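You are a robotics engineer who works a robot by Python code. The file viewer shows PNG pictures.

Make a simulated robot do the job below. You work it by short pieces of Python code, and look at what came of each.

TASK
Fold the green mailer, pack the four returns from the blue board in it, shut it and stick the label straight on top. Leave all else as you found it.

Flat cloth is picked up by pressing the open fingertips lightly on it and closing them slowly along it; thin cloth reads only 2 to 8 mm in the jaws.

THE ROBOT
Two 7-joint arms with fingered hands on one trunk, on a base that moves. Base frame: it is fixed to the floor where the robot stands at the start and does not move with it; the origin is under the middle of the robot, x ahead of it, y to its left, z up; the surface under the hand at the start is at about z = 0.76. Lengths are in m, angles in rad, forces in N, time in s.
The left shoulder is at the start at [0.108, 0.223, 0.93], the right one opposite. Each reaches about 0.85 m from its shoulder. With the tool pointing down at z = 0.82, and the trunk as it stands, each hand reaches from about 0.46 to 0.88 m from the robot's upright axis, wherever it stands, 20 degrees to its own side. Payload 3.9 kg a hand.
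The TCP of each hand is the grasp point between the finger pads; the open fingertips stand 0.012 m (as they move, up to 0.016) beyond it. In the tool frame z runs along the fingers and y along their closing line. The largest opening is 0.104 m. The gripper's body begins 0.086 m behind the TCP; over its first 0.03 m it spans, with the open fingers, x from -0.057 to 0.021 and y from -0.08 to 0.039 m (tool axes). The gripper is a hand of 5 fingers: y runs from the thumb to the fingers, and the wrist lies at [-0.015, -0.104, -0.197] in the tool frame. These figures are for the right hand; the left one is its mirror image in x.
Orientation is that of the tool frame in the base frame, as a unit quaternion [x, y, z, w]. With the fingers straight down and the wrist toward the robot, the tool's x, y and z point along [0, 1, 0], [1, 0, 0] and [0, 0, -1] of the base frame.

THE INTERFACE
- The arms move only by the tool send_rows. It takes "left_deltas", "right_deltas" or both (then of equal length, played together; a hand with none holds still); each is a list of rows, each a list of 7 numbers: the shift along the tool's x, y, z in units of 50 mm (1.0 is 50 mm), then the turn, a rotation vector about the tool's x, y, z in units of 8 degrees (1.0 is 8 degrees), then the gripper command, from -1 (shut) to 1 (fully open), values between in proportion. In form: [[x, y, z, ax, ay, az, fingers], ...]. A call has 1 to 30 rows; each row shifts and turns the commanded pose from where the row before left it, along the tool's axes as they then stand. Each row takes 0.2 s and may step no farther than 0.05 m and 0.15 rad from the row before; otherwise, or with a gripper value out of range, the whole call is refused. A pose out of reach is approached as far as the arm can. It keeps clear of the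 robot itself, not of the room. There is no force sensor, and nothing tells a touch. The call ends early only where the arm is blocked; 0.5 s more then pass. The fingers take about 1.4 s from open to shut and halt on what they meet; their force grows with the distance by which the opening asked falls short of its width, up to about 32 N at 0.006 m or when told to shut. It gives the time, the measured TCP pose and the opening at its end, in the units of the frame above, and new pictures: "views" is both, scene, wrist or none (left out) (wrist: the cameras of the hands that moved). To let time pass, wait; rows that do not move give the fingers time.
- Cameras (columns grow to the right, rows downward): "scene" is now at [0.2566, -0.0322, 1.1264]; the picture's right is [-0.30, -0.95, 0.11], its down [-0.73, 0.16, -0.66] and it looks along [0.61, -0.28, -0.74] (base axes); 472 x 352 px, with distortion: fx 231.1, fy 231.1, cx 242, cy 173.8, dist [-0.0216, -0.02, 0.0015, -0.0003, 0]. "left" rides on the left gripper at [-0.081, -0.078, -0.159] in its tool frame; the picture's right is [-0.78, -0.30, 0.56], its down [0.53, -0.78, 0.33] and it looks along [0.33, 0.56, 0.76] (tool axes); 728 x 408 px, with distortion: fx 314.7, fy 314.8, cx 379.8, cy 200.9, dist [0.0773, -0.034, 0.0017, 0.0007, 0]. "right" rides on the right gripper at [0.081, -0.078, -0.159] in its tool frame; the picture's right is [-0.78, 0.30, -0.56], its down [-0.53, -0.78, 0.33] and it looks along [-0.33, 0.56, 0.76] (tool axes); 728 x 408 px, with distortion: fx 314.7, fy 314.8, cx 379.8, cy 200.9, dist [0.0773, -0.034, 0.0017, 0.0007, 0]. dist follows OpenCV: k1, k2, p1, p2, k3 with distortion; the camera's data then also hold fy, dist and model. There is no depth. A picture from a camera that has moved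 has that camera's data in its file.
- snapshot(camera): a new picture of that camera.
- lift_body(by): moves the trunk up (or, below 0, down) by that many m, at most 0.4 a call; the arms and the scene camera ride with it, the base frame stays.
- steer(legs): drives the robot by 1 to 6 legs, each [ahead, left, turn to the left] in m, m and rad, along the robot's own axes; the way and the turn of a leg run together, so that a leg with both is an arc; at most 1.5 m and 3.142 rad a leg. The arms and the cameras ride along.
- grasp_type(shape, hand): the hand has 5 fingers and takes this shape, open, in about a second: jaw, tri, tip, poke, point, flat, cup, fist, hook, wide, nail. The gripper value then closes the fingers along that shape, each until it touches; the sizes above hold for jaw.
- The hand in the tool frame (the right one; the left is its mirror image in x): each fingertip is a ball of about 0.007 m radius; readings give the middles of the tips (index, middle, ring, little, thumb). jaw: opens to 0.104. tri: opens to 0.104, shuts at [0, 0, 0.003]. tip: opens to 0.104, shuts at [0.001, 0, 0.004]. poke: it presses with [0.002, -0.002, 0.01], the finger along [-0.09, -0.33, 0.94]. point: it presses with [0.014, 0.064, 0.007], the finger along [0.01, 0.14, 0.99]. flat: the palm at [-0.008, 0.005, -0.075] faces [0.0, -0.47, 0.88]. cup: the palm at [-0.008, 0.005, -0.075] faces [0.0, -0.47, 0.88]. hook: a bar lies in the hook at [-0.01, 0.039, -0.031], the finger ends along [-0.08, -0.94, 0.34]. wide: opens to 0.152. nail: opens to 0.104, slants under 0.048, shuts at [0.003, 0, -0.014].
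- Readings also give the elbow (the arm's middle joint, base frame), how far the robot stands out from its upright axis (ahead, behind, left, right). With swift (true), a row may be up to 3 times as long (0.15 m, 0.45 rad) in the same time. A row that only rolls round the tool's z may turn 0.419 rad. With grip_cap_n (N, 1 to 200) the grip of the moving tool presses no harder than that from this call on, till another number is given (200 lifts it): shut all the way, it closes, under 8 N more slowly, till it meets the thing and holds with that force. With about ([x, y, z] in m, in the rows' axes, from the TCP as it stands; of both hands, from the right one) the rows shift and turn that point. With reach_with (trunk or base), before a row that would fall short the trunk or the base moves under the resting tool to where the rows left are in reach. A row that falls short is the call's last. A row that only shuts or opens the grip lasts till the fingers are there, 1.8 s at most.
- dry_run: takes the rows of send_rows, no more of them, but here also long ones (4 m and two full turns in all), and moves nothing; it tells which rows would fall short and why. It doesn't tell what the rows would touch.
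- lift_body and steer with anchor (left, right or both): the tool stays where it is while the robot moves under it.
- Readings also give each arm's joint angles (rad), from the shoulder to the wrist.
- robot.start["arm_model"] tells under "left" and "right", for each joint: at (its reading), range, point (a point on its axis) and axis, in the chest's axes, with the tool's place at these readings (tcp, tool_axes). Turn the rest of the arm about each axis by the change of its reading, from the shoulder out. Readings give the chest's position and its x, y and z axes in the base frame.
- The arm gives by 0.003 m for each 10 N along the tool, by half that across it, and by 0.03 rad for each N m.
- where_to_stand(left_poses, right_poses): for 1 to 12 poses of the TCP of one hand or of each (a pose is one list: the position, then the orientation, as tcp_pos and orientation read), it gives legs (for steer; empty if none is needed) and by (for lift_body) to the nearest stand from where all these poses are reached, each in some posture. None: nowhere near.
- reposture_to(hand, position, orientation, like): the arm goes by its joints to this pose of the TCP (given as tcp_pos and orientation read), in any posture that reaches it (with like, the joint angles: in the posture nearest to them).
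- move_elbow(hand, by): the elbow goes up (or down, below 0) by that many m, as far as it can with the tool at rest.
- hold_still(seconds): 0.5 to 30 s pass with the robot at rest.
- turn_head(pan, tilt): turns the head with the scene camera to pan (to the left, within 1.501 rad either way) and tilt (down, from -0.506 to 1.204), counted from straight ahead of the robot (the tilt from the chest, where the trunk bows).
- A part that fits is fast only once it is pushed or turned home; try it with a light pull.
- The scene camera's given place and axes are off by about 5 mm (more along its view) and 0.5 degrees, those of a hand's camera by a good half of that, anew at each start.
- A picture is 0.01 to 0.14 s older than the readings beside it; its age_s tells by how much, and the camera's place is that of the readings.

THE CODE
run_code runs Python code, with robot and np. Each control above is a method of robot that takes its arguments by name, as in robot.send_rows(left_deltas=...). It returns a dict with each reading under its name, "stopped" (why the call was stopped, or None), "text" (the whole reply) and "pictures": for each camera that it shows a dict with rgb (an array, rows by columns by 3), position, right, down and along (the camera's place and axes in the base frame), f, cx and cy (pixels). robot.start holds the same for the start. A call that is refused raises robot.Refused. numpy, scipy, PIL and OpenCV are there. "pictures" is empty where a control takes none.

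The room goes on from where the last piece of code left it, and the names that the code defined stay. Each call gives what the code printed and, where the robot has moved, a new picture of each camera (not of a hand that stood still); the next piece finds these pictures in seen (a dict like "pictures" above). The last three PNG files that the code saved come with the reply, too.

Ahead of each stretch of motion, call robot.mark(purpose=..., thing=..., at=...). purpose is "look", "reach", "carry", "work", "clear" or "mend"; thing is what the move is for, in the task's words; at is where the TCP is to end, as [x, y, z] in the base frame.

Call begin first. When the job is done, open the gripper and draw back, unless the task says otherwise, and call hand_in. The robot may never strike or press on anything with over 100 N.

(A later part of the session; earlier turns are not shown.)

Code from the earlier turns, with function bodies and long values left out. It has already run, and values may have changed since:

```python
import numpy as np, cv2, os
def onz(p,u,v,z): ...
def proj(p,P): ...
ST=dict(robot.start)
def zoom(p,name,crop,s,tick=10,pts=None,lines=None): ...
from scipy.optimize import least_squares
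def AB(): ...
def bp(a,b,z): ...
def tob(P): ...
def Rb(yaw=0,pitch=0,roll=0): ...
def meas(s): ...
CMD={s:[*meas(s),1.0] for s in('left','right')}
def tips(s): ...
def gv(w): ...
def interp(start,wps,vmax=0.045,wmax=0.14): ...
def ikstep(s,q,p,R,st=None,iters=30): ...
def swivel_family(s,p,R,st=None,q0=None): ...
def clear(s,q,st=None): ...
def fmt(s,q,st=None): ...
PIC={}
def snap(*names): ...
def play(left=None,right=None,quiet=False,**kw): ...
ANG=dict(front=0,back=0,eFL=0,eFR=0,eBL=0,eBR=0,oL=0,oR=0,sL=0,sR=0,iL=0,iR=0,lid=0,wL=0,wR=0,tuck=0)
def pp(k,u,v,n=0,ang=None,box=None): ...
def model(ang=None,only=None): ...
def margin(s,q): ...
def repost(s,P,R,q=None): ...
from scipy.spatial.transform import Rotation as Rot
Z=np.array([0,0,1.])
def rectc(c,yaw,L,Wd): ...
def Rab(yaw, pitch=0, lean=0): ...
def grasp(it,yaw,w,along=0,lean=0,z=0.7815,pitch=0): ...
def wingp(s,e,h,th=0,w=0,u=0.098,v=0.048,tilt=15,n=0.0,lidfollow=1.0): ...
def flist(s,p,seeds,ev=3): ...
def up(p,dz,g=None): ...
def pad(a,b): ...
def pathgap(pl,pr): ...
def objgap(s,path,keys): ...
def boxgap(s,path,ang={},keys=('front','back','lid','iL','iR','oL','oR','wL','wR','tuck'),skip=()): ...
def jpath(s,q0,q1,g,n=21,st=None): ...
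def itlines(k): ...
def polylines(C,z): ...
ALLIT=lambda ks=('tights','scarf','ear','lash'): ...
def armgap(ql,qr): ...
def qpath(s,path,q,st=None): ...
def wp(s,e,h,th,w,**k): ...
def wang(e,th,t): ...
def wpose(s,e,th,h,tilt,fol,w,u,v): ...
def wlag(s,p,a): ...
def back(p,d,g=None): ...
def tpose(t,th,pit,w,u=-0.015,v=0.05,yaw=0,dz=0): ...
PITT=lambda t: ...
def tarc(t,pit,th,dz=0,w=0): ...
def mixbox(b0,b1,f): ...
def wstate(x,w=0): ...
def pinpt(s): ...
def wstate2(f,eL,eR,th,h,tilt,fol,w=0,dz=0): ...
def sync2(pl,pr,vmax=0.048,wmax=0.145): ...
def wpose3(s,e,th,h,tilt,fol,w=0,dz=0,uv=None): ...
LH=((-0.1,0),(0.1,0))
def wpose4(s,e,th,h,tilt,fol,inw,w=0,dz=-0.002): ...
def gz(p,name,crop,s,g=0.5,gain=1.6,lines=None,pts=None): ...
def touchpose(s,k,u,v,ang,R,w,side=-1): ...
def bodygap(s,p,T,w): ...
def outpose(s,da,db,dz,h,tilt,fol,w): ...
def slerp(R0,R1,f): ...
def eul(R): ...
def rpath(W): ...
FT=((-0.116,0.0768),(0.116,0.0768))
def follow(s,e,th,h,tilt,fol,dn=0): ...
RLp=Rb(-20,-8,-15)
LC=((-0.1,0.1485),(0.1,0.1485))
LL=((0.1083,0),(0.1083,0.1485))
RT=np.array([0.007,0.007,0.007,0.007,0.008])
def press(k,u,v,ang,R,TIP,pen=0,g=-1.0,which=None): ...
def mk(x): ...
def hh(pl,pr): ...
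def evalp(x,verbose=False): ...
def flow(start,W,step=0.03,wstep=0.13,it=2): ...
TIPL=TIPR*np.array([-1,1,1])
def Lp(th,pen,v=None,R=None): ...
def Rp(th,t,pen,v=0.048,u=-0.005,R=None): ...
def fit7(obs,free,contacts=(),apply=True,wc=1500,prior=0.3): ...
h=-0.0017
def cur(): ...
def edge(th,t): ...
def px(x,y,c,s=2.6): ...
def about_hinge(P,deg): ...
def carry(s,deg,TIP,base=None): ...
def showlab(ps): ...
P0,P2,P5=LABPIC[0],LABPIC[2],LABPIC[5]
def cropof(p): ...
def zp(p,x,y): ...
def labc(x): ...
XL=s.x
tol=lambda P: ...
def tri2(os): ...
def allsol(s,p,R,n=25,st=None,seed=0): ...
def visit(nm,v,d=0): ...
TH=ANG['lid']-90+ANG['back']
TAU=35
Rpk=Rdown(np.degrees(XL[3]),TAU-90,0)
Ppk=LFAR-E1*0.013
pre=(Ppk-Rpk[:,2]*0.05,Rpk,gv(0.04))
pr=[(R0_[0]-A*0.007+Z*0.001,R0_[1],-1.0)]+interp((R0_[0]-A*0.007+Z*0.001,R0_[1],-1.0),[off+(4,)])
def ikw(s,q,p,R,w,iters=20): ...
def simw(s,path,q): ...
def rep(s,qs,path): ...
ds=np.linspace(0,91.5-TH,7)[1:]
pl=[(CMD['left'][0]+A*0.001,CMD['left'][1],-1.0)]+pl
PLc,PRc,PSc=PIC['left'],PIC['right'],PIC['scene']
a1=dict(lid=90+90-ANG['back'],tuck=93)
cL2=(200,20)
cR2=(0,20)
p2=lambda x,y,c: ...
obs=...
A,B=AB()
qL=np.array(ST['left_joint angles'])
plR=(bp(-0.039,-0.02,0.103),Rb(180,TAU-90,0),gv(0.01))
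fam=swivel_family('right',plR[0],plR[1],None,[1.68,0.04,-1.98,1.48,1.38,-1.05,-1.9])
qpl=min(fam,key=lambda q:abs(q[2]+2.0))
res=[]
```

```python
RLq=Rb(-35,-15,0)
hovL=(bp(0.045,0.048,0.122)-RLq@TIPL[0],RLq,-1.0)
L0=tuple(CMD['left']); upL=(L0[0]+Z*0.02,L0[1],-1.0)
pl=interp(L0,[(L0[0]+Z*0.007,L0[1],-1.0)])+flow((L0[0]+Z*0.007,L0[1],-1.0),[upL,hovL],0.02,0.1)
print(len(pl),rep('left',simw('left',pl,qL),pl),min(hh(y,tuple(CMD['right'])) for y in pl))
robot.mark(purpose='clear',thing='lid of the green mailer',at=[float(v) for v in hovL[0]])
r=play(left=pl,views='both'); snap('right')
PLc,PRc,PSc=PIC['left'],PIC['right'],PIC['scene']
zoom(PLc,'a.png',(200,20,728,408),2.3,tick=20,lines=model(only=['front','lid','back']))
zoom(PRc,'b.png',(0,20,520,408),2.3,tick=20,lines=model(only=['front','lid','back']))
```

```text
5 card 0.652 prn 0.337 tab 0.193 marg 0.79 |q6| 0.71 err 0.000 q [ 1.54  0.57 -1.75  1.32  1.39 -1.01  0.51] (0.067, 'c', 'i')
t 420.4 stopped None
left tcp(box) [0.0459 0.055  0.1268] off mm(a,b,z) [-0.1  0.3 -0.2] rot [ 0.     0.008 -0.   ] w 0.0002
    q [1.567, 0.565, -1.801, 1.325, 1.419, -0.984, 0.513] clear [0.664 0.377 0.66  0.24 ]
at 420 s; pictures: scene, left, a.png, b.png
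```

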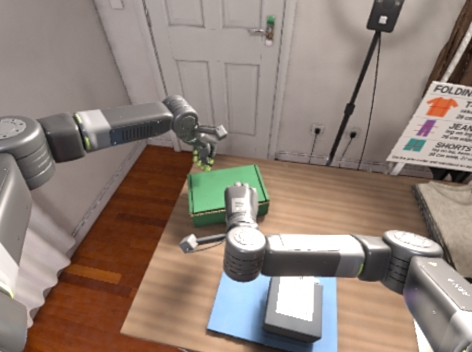

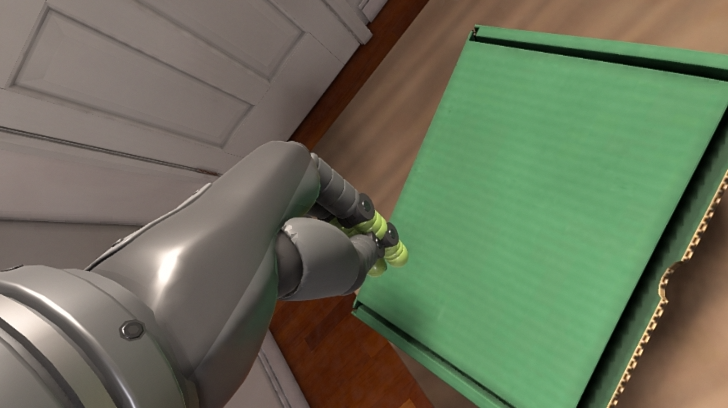

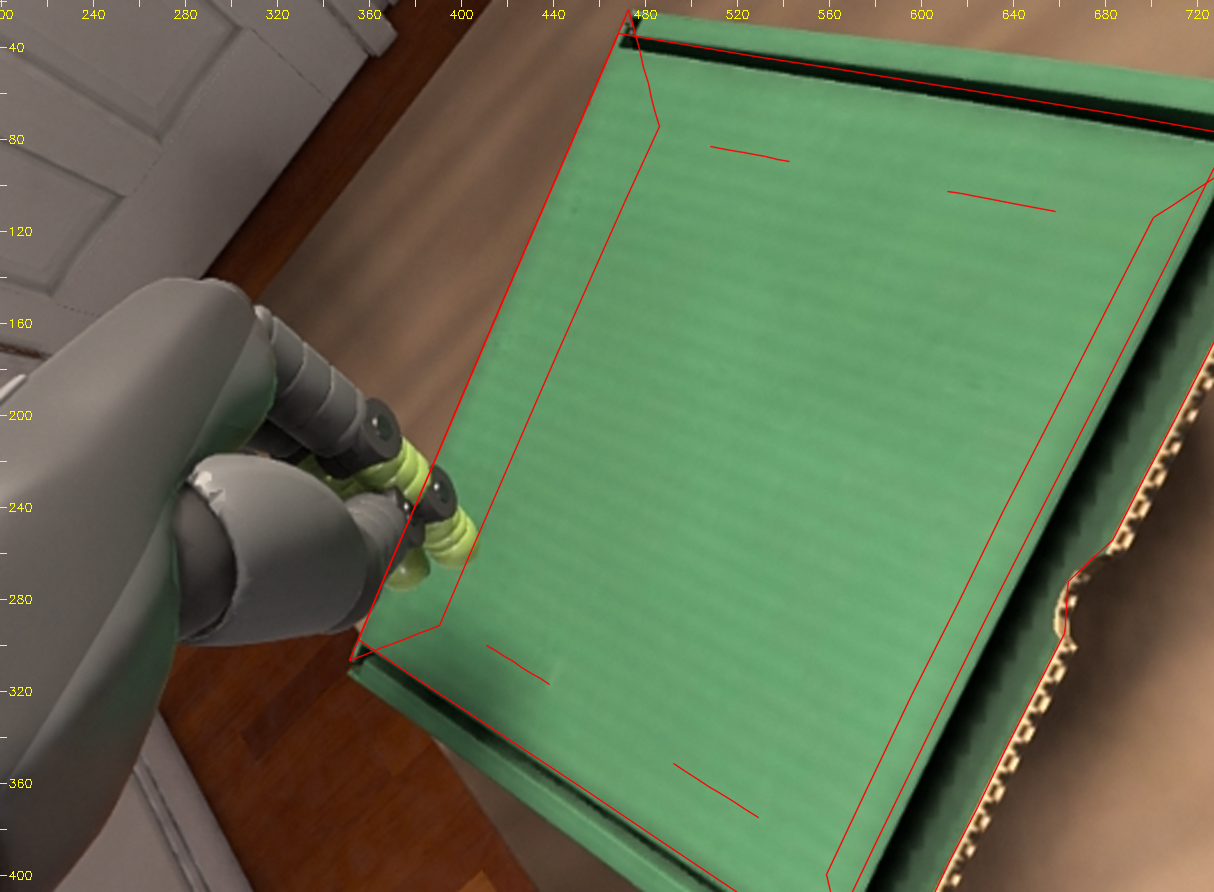

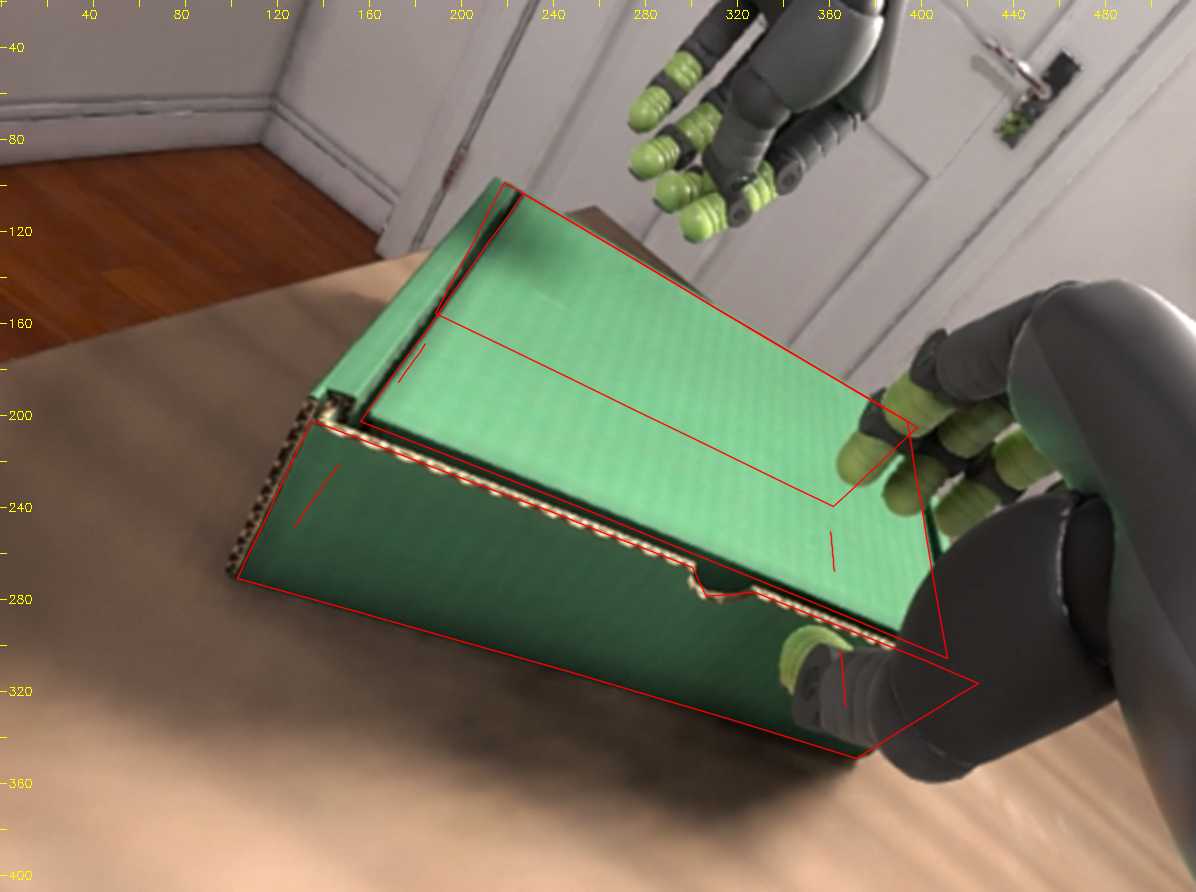

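```python
qR=np.array(ST['right_joint angles']); Rm=slerp(CMD['right'][1],Rpk,0.6); Pm=np.array([0.655,-0.085,0.93])
qm,e=ikstep('right',[1.92,0.45,-2.09,1.99,1.40,-1.06,1.62],Pm,Rm); jp=jpath('right',qR,qm,gv(0.04),15); qs=[qR+(qm-qR)*t for t in np.linspace(0,1,15)]
print(e,'zmin %.3f'%min(y[0][2] for y in jp),objgap('right',jp,['label']),boxgap('right',jp,{},('front','lid','oR')),min(hh(tuple(CMD['left']),y) for y in jp),rep('right',qs,jp))
robot.mark(purpose='reach',thing='label',at=[float(v) for v in Ppk])
r=repost('right',Pm,Rm,qm)
qR=np.array(ST['right_joint angles'])
rest=interp(tuple(CMD['right']),[pre],0.04,0.14); qs=simw('right',rest+[(Ppk,Rpk,0)],qR); print(len(rest),rep('right',qs,rest+[(Ppk,Rpk,0)]),objgap('right',rest,['label','printer']))
if min(clear('right',q)[0] for q in qs)>0.15:
    r=play(right=rest,views='both')
    PRd,PSd=PIC['right'],PIC['scene']; LC4=labc(XL); lab_lines=lambda C:[(C[i-1],C[i]) for i in range(4)]
    zoom(PRd,'a.png',(0,0,728,408),1.7,tick=20,lines=lab_lines(LC4))
```

```text
4.211129578632886e-05 zmin 0.876 {'label': (0.079, 'ttip', 11)} (0.037, 'mtip', 5) (0.097, 'c', 'i') card 0.125 prn 0.157 tab 0.214 marg 0.39 |q6| 1.06 err 0.000 q [ 1.92  0.45 -2.09  2.    1.4  -1.06  1.63]
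t 423.1 stopped None
right tcp(box) [-0.197  -0.1009  0.1691] off mm(a,b,z) [-0.8  0.   0.1] rot [ 0.    -0.    -0.001] w 0.0406
    q [1.88, 0.466, -2.037, 2.009, 1.375, -1.11, 1.635] clear [0.249 0.211 0.455 0.281]
5 card 0.183 prn 0.108 tab 0.177 marg 0.40 |q6| 1.09 err 0.000 q [ 1.67  0.54 -2.16  1.83  1.84 -1.09  1.27] {'label': (0.032, 'mtip', 4), 'printer': (0.062, 'ttip', 4)}
t 424.6 stopped None
right tcp(box) [-0.2587 -0.1449  0.1154] off mm(a,b,z) [-0.2 -2.3  0.1] rot [ 0.004 -0.006  0.003] w 0.0406
    q [1.677, 0.571, -2.047, 1.735, 1.888, -1.229, 1.178] clear [0.185 0.155 0.408 0.207]
at 425 s; pictures: scene, right, a.png
```

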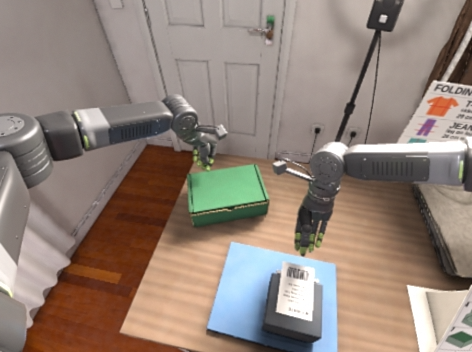

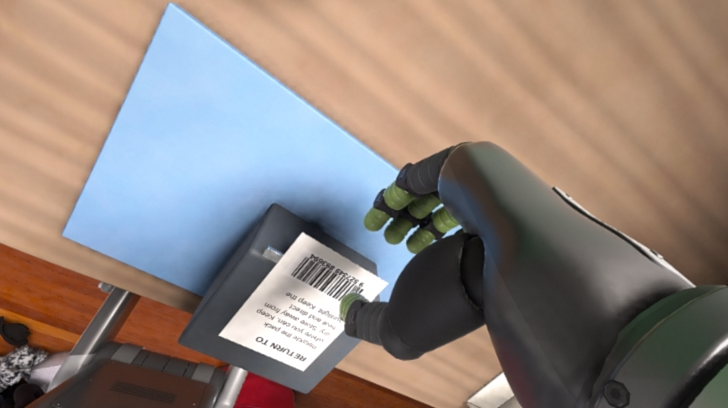

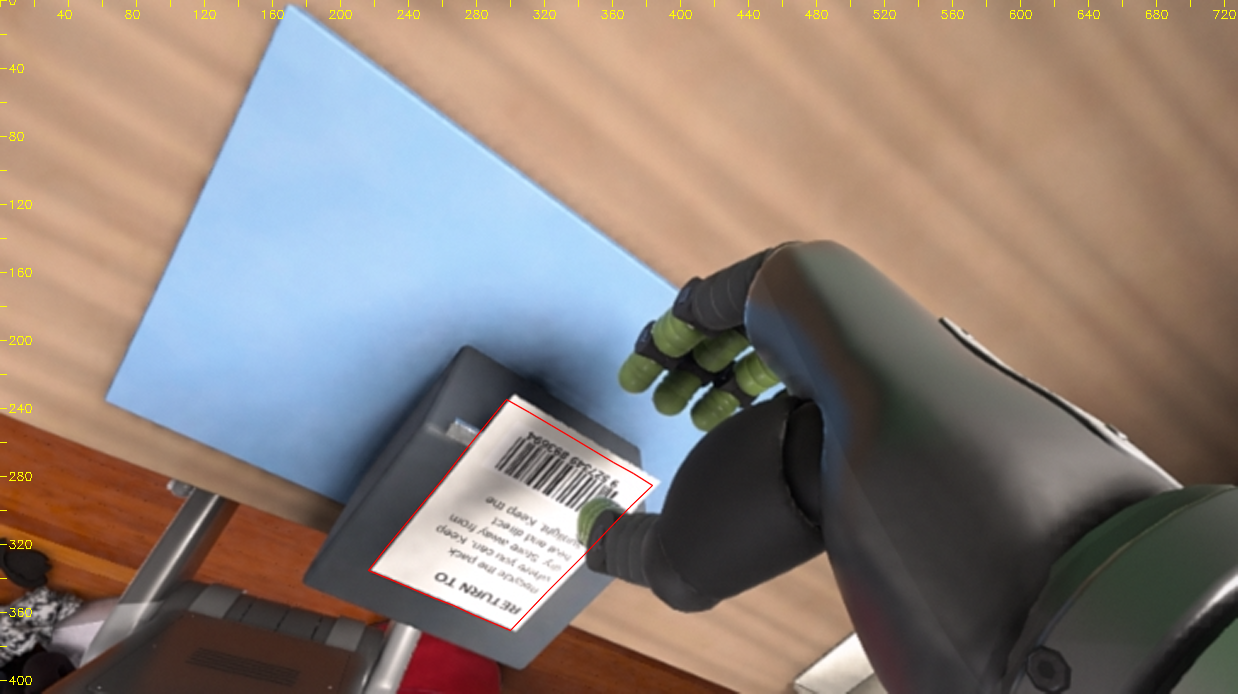

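```python
snap('right'); PRd=PIC['right']
def whitequad(p,seed,thr=150,crop=None):
    """edges of the white label near the seed quad -> subpixel corners"""
    g=np.asarray(p['rgb'],float).min(2); from scipy.ndimage import map_coordinates
    seed=np.array(seed,float); c=seed.mean(0); lines=[]; pts_all=[]
    for i in range(4):
        a,b=seed[i],seed[(i+1)%4]; d=(b-a)/np.linalg.norm(b-a); n=np.array([d[1],-d[0]]); n*=np.sign(n@((a+b)/2-c)); P=[]
        for t in np.linspace(0.06,0.94,30):
            m=a+(b-a)*t; s=np.arange(-7,7.01,0.25); v=map_coordinates(g,[m[1]+s*n[1],m[0]+s*n[0]],order=1,mode='nearest'); dv=np.convolve(np.diff(v),np.ones(5)/5,'same'); k=dv.argmin()
            if -dv[k]>4 and v[max(0,k-8)]>thr: P.append(m+n*(s[k]+0.125))
        pts_all.append(np.array(P))
    return pts_all
def labfit(ps,x0,free=(0,1,2,3,4,5),C=labc):
    E=[(p,whitequad(p,proj(p,C(x0)),thr)) for p,thr in ps]; print([[len(e) for e in es] for p,es in E])
    def f(y):
        x=np.array(x0,float); x[list(free)]=y; K=C(x); out=[]
        for p,es in E:
            for i,P in enumerate(es):
                if len(P)<3: continue
                uv=proj(p,np.linspace(K[i],K[(i+1)%4],10)); m=(uv[1:]+uv[:-1])/2
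                for q in P:
                    j=np.argmin(np.linalg.norm(m-q,axis=1)); d=uv[j+1]-uv[j]; d/=np.linalg.norm(d); e=q-uv[j]; out.append(d[0]*e[1]-d[1]*e[0])
        return np.array(out)
    s=least_squares(f,np.array(x0,float)[list(free)],loss='soft_l1',f_scale=0.7,x_scale=0.01); x=np.array(x0,float); x[list(free)]=s.x
    print(np.round(x,4),'yaw %.2f'%np.degrees(x[3]),'med res %.2f'%np.median(np.abs(s.fun))); return x
x1=labfit([(PRd,150)],XL,(0,1,2,3))
x2=labfit([(PRd,150),(P0,150),(P2,150),(P5,130)],XL)
x3=labfit([(PRd,150),(PSd,150)],XL)
x4=labfit([(PRd,150),(PSd,150),(P0,150),(P2,150),(P5,130)],XL)
for x in(x1,x2,x3,x4): print(tol(labc(x)[2:].mean(0)))
zoom(PRd,'a.png',(190,190,430,400),5,tick=20,lines=lab_lines(labc(x2)))
```

```text
[[30, 22, 22, 30]]
[ 0.5233 -0.0969  0.852  -0.4176  0.1107  0.0738] yaw -23.93 med res 0.14
[[30, 22, 22, 30], [30, 30, 25, 22], [30, 30, 30, 30], [19, 27, 18, 13]]
[ 0.5176 -0.0953  0.8471 -0.4151  0.1115  0.0749] yaw -23.78 med res 1.05
[[30, 22, 22, 30], [30, 30, 11, 30]]
[ 0.5166 -0.0967  0.8454 -0.4185  0.115   0.0763] yaw -23.98 med res 0.24
[[30, 22, 22, 30], [30, 30, 11, 30], [30, 30, 25, 22], [30, 30, 30, 30], [19, 27, 18, 13]]
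[ 0.517  -0.0956  0.8464 -0.4132  0.1123  0.0754] yaw -23.67 med res 0.87
[0.0062 0.0001 0.0044]
[ 0.0008 -0.0006 -0.0005]
[ 0.0022 -0.0026 -0.0022]
[ 0.0008 -0.001  -0.0012]
at 425 s; pictures: a.png
```

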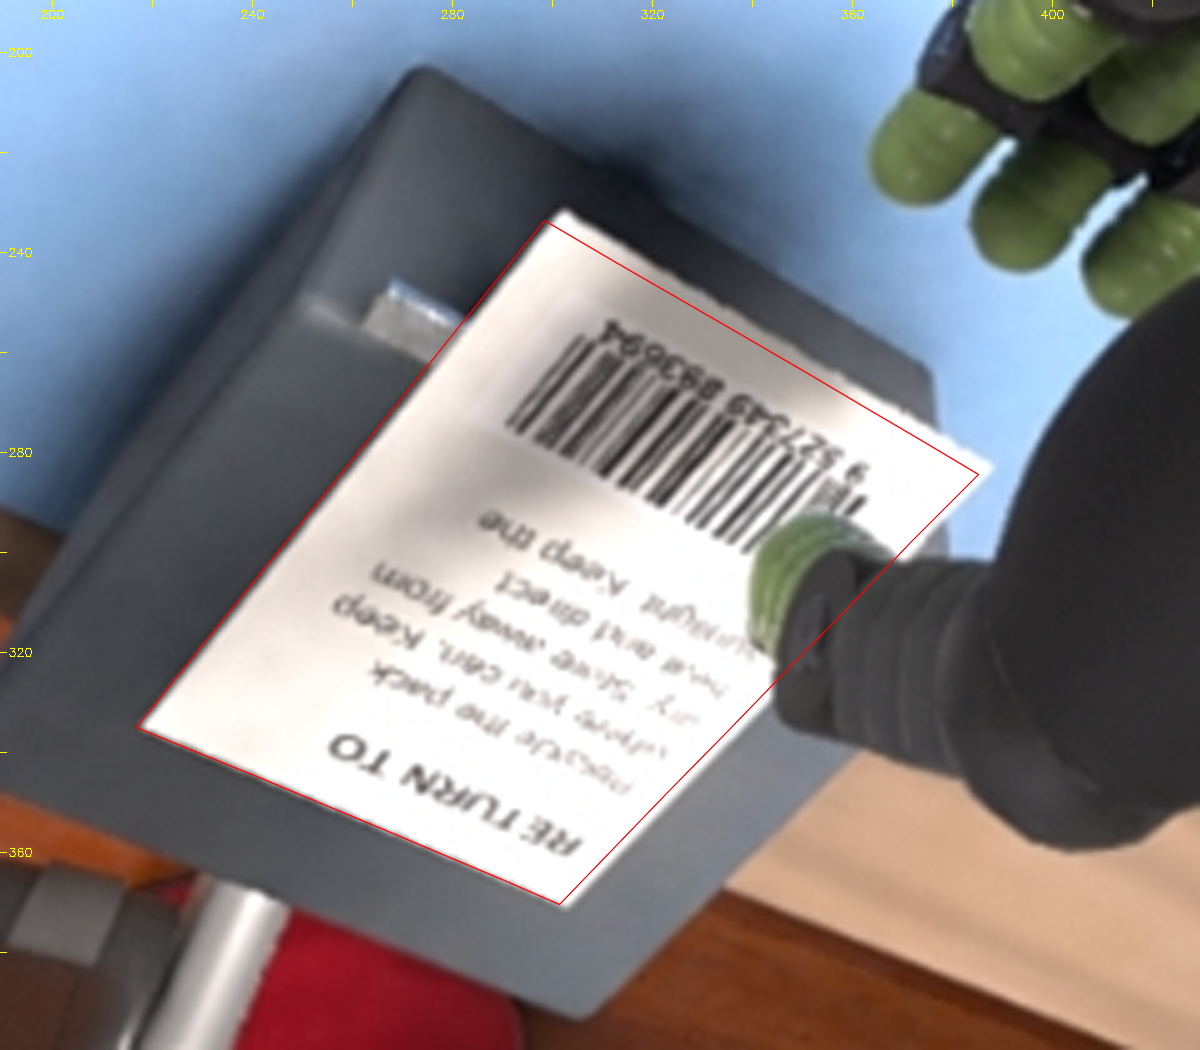

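```python
XL=np.array([0.5172,-0.0962,0.8462,-0.4175,0.1143,0.0762]); XL=labfit([(PRd,150),(PSd,150)],XL,(0,1,2,3))
E1=np.array([np.cos(XL[3]),np.sin(XL[3]),0]); E2=np.array([-E1[1],E1[0],0]); LFAR=XL[:3]+E1*XL[4]/2
Ppk=LFAR-E1*0.012+E2*0.002; Ppk[2]=0.8465; print(Ppk)
qR=np.array(ST['right_joint angles'])
path=interp(tuple(CMD['right']),[(Ppk-Rpk[:,2]*0.008,Rpk,gv(0.034),2),(Ppk,Rpk,gv(0.03),1)])
print(rep('right',simw('right',path,qR),path))
r=play(right=path,views='wrist',grip_cap_n=10)
print(tol(tips('right')))
PRe=PIC['right']; zoom(PRe,'a.png',(150,130,520,408),3.3,tick=20,lines=lab_lines(labc(XL)))
```

```text
[[30, 22, 22, 30], [30, 30, 12, 30]]
[ 0.5167 -0.0967  0.8456 -0.418   0.1143  0.0762] yaw -23.95 med res 0.38
[ 0.5588 -0.1132  0.8465]
card 0.168 prn 0.108 tab 0.175 marg 0.48 |q6| 1.14 err 0.000 q [ 1.63  0.57 -2.09  1.83  1.8  -1.14  1.28]
t 425.6 stopped None
right tcp(box) [-0.2921 -0.1279  0.0875] off mm(a,b,z) [ 1.  -1.1  2. ] rot [ 0.004 -0.005  0.001] w 0.0299
    q [1.63, 0.579, -2.084, 1.845, 1.792, -1.147, 1.29] clear [0.168 0.11  0.423 0.178]
[[-0.001   0.008  -0.0168]
 [-0.0007 -0.0096 -0.0183]
 [ 0.0028 -0.0251 -0.0163]
 [ 0.0138 -0.0405 -0.0106]
 [-0.0258  0.0015  0.019 ]]
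at 426 s; pictures: scene, right, a.png
```

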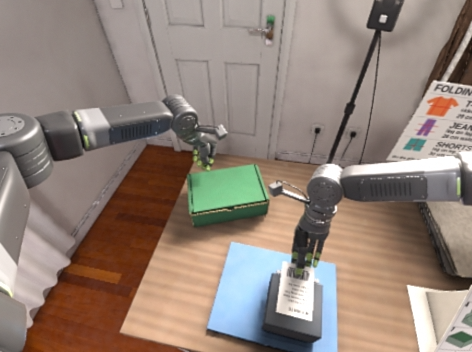

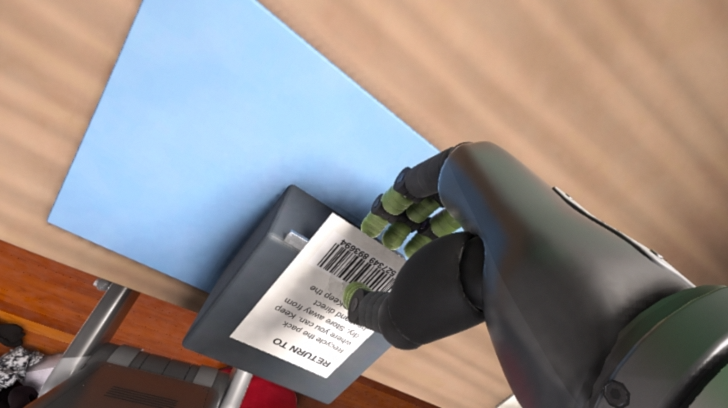

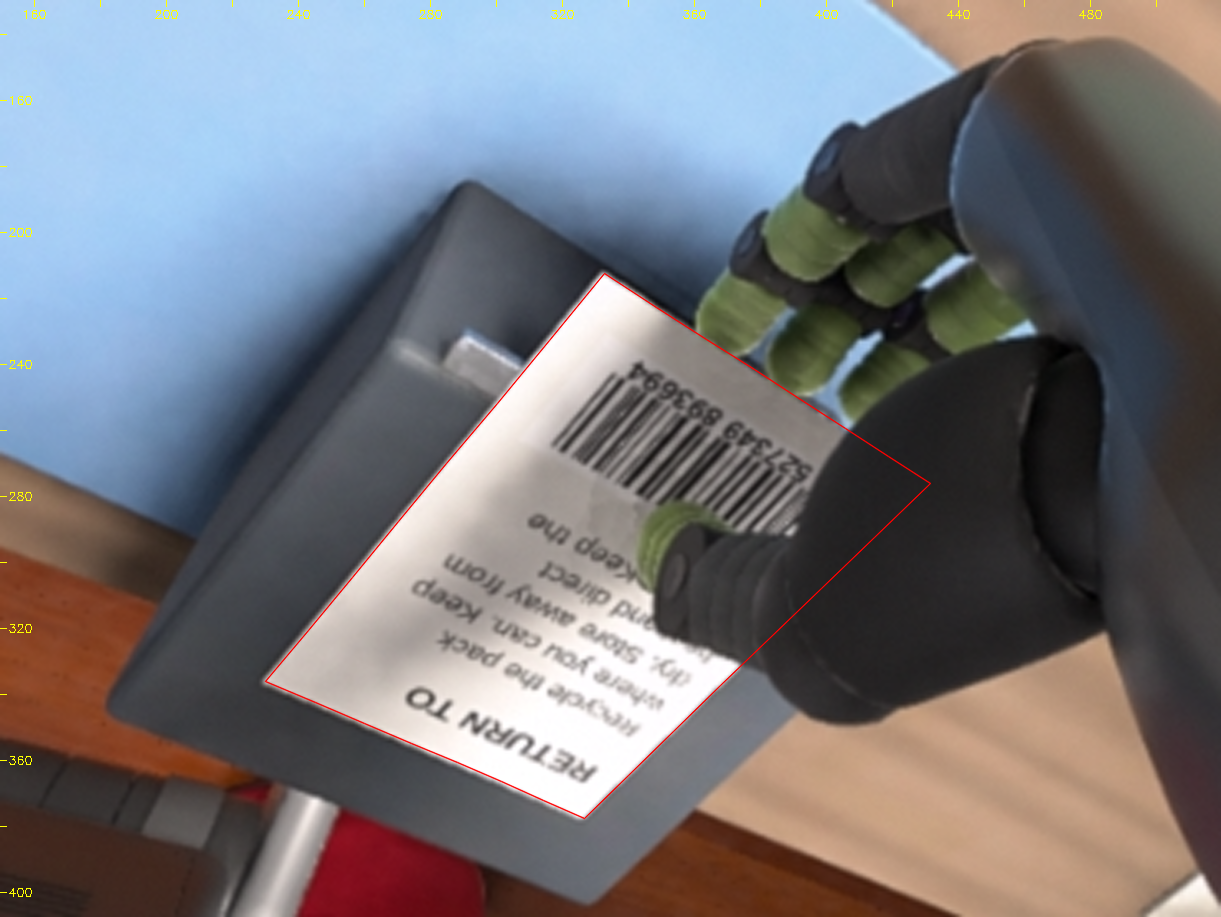

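```python
Ppk2=Ppk-E1*0.002-Z*0.001
r=play(right=[(Ppk2,Rpk,gv(0.02)),(Ppk2,Rpk,-1.0)],views='none',grip_cap_n=10)
print(tol(tips('right')))
robot.mark(purpose='carry',thing='label',at=[float(v) for v in bp(-0.039,-0.02,0.103)])
path=[(Ppk2+Z*z-E1*(0.1-np.sqrt(0.01-z*z)),Rpk,-1.0) for z in(0.005,0.013,0.024)]
r=play(right=path,views='both')
print(tol(tips('right')))
PRe,PSe=PIC['right'],PIC['scene']; zoom(PRe,'a.png',(150,130,520,408),3.3,tick=20,lines=lab_lines(labc(XL))); zoom(PSe,'b.png',(240,220,350,352),7,tick=10,lines=lab_lines(labc(XL)))
```

```text
t 427.5 stopped None
right tcp(box) [-0.2934 -0.1259  0.0844] off mm(a,b,z) [ 1.4 -0.  -0.1] rot [ 0.004 -0.003  0.001] w 0.0001
    q [1.627, 0.578, -2.084, 1.845, 1.791, -1.145, 1.292] clear [0.167 0.109 0.424 0.177]
[[-0.0129  0.0084 -0.0058]
 [-0.0116 -0.0084 -0.0062]
 [-0.0114 -0.0245 -0.0016]
 [-0.0007 -0.0387  0.0033]
 [-0.0208  0.0031  0.0057]]
t 428.6 stopped None
right tcp(box) [-0.2985 -0.1245  0.1091] off mm(a,b,z) [-1.   0.1  0.6] rot [ 0.001  0.    -0.002] w 0.0006
    q [1.679, 0.586, -2.079, 1.885, 1.829, -1.169, 1.311] clear [0.181 0.127 0.426 0.2  ]
[[-0.0187  0.0069  0.0194]
 [-0.0179 -0.0074  0.0189]
 [-0.0184 -0.0251  0.0244]
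 [-0.0071 -0.0409  0.0292]
 [-0.0232  0.0019  0.0291]]
at 429 s; pictures: scene, right, a.png, b.png
```

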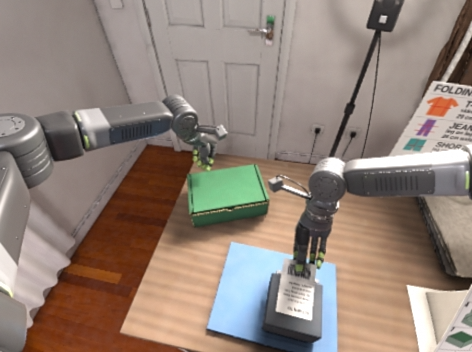

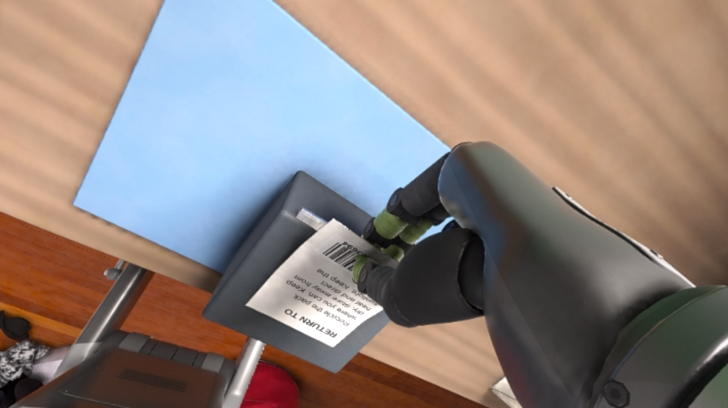

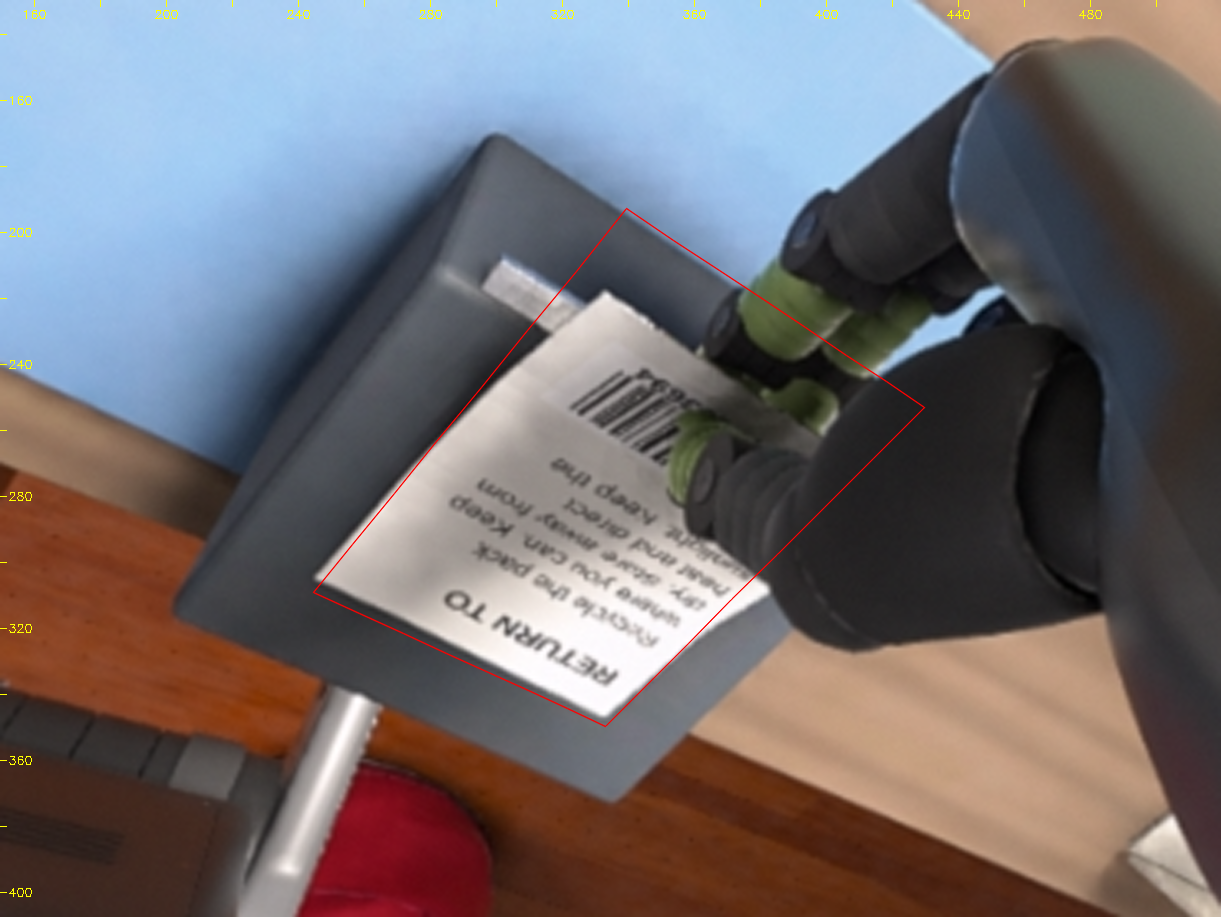

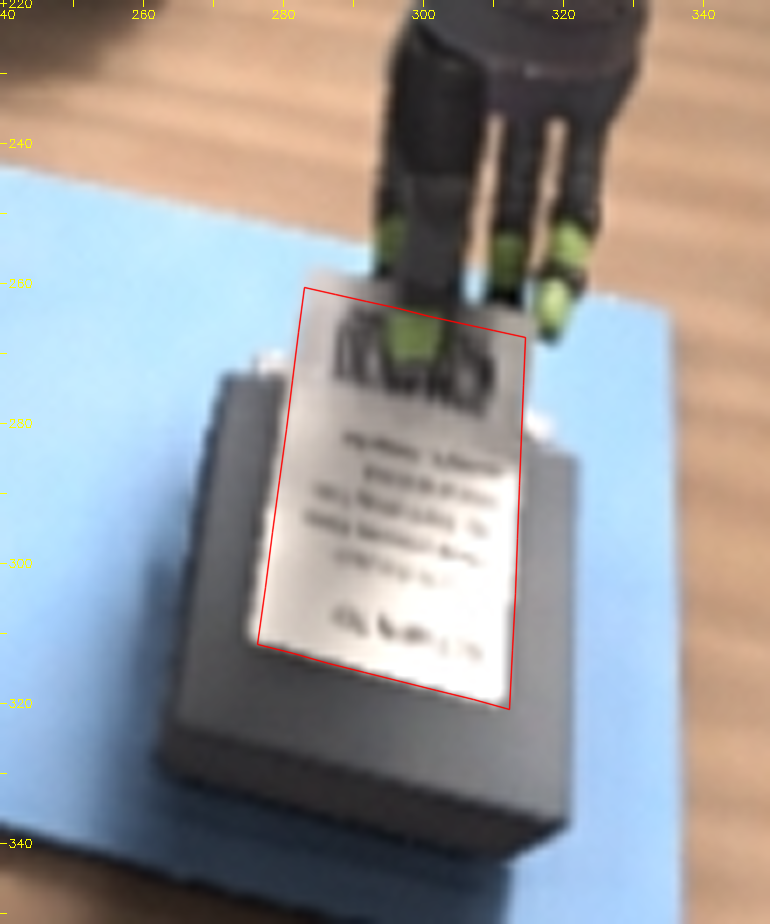

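```python
qR=np.array(ST['right_joint angles'])
path=[(Ppk2+Z*z-E1*e,Rpk,-1.0) for z,e in((0.038,0.006),(0.055,0.009),(0.074,0.009),(0.094,0.004),(0.112,-0.004))]
print(rep('right',simw('right',path,qR),path))
r=play(right=path,views='both')
PRe,PSe=PIC['right'],PIC['scene']; snap('left'); PLe=PIC['left']
zoom(PRe,'a.png',(150,130,520,408),3.3,tick=20); zoom(PSe,'b.png',(240,200,370,352),6,tick=10)
```

```text
card 0.186 prn 0.138 tab 0.212 marg 0.50 |q6| 1.19 err 0.000 q [ 1.83  0.64 -1.98  1.93  1.98 -1.32  1.3 ]
t 430.3 stopped None
right tcp(box) [-0.2911 -0.1281  0.1965] off mm(a,b,z) [ 0.1 -0.5  0. ] rot [0.    0.004 0.001] w 0.0002
    q [1.84, 0.634, -1.986, 1.93, 1.984, -1.321, 1.304] clear [0.223 0.212 0.436 0.287]
at 430 s; pictures: scene, right, a.png, b.png
```

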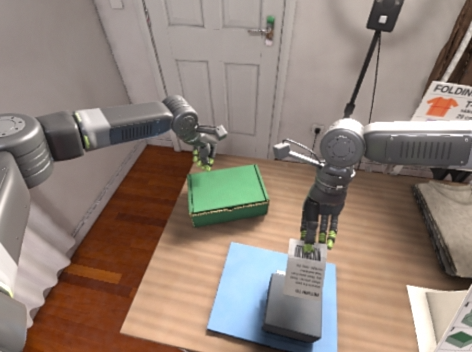

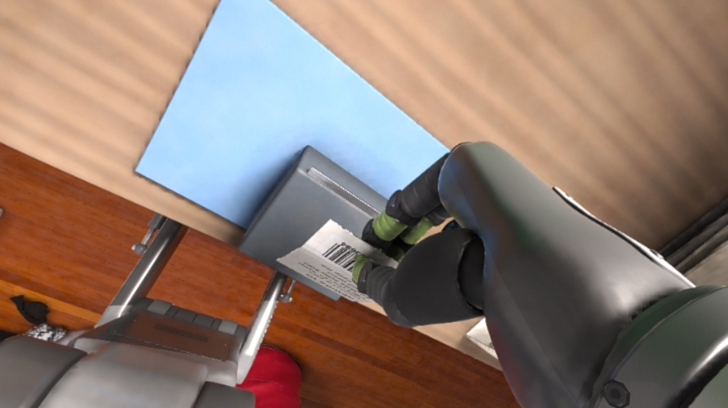

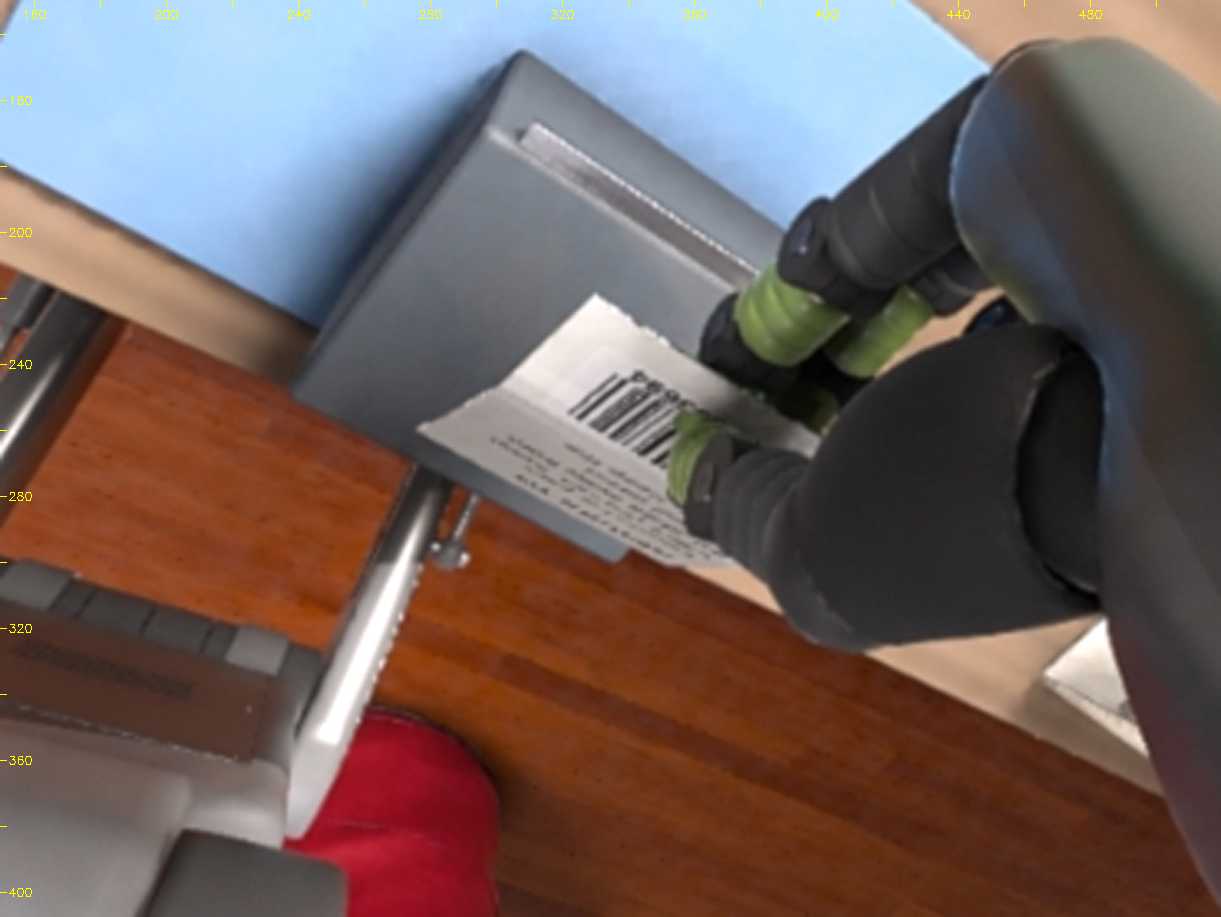

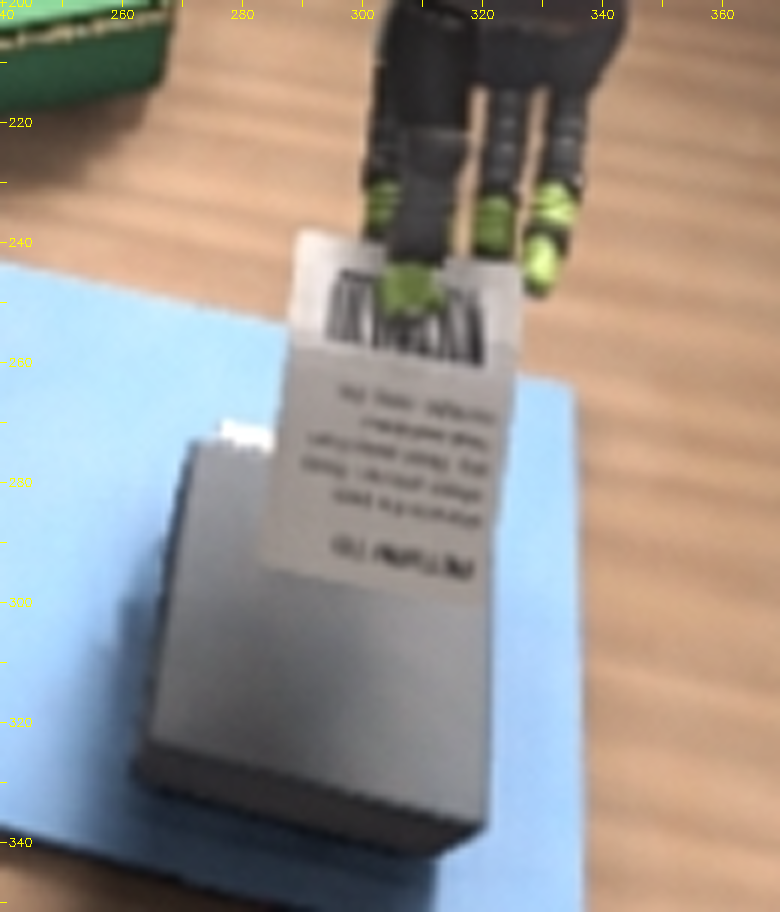

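```python
LL_,LW_=0.1143,0.0762; NS=4
def chain(x,pose):
    """x: dx,dy,dz (pinched end's middle from TCP, in a level frame f=fingers' heading), yaw, roll, slopes... -> (NS+1,2,3) points [left,right as seen along f]"""
    p,R=pose[:2]; f=R[:,2]*[1,1,0]; f=f/np.linalg.norm(f); l=np.cross(Z,f); Mf=np.stack([f,l,Z],1)@Rot.from_euler('ZX',[x[3],x[4]]).as_matrix()
    c=p+x[0]*f+x[1]*l+x[2]*Z; out=[c]
    for s in x[5:5+NS]: c=c+Mf@np.array([np.cos(s),0,-np.sin(s)])*LL_/NS; out.append(c)
    return np.array([[c+Mf[:,1]*LW_/2,c-Mf[:,1]*LW_/2] for c in out])
def chainlines(C): return [(C[i,j],C[i+1,j]) for i in range(NS) for j in(0,1)]+[(C[i,0],C[i,1]) for i in range(NS+1)]
def zq(x,y,c,s): return (c[0]+(x+.5)/s-.5,c[1]+(y+.5)/s-.5)
def chainfit(obs,x0,pose,w=(30,30,30,1,1),free=None):
    x0=np.array(x0,float)
    def f(x):
        C=chain(x,pose); out=[]
        for p,i,j,uv in obs: out+=list(proj(p,C[i,j][None])[0]-uv)
        return np.r_[out,(x[:5]-x0[:5])*w,np.diff(x[6:])*4]
    s=least_squares(f,x0,x_scale=[.01]*3+[.1]*(2+NS)); x=s.x
    print('end',np.round(x[:3],4),'yaw %.1f roll %.1f'%tuple(np.degrees(x[3:5])),'slopes',np.round(np.degrees(x[5:]),1),'res',np.round(s.fun[:2*len(obs)],1)); return x
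c1,c2=(150,130),(240,200); pose=meas('right')
# f points toward the robot now, so the chain's 'left' (0) is the robot's right
obs=[(PRe,0,1,zq(596,294,c1,3.3)),(PRe,1,1,zq(500,386,c1,3.3)),(PRe,4,1,zq(417,428,c1,3.3)),(PRe,4,0,zq(670,567,c1,3.3)),
(PSe,0,1,zq(298,231,c2,6)),(PSe,0,0,zq(522,263,c2,6)),(PSe,4,1,zq(257,566,c2,6)),(PSe,4,0,zq(488,607,c2,6))]
XC=chainfit(obs,[-0.014,0,0.007,0,0,0.5,0.9,0.9,0.9],pose)
C=chain(XC,pose); print(np.round(C[-1]-pose[0],4),np.round(C[-1].mean(0)-pose[0],4))
zoom(PRe,'a.png',(250,190,430,320),6.5,tick=20,lines=chainlines(C)); zoom(PSe,'b.png',(260,220,350,320),9,tick=10,lines=chainlines(C)); gz(PRe,'c.png',(250,190,430,320),6.5,g=1.5,gain=2.2)
```

```text
end [-0.012  -0.0001  0.0052] yaw 1.2 roll 2.9 slopes [12.5 43.5 43.5 43.5] res [-1.7 -0.6  1.7  0.6 -0.3 -0.3 -0.1  0.3  0.2 -0.1  0.7  0.9  0.2 -1.   0.  -0.1]
[[-0.0881 -0.0083 -0.058 ]
 [-0.0588  0.0619 -0.0619]] [-0.0734  0.0268 -0.06  ]
at 430 s; pictures: a.png, b.png, c.png
```

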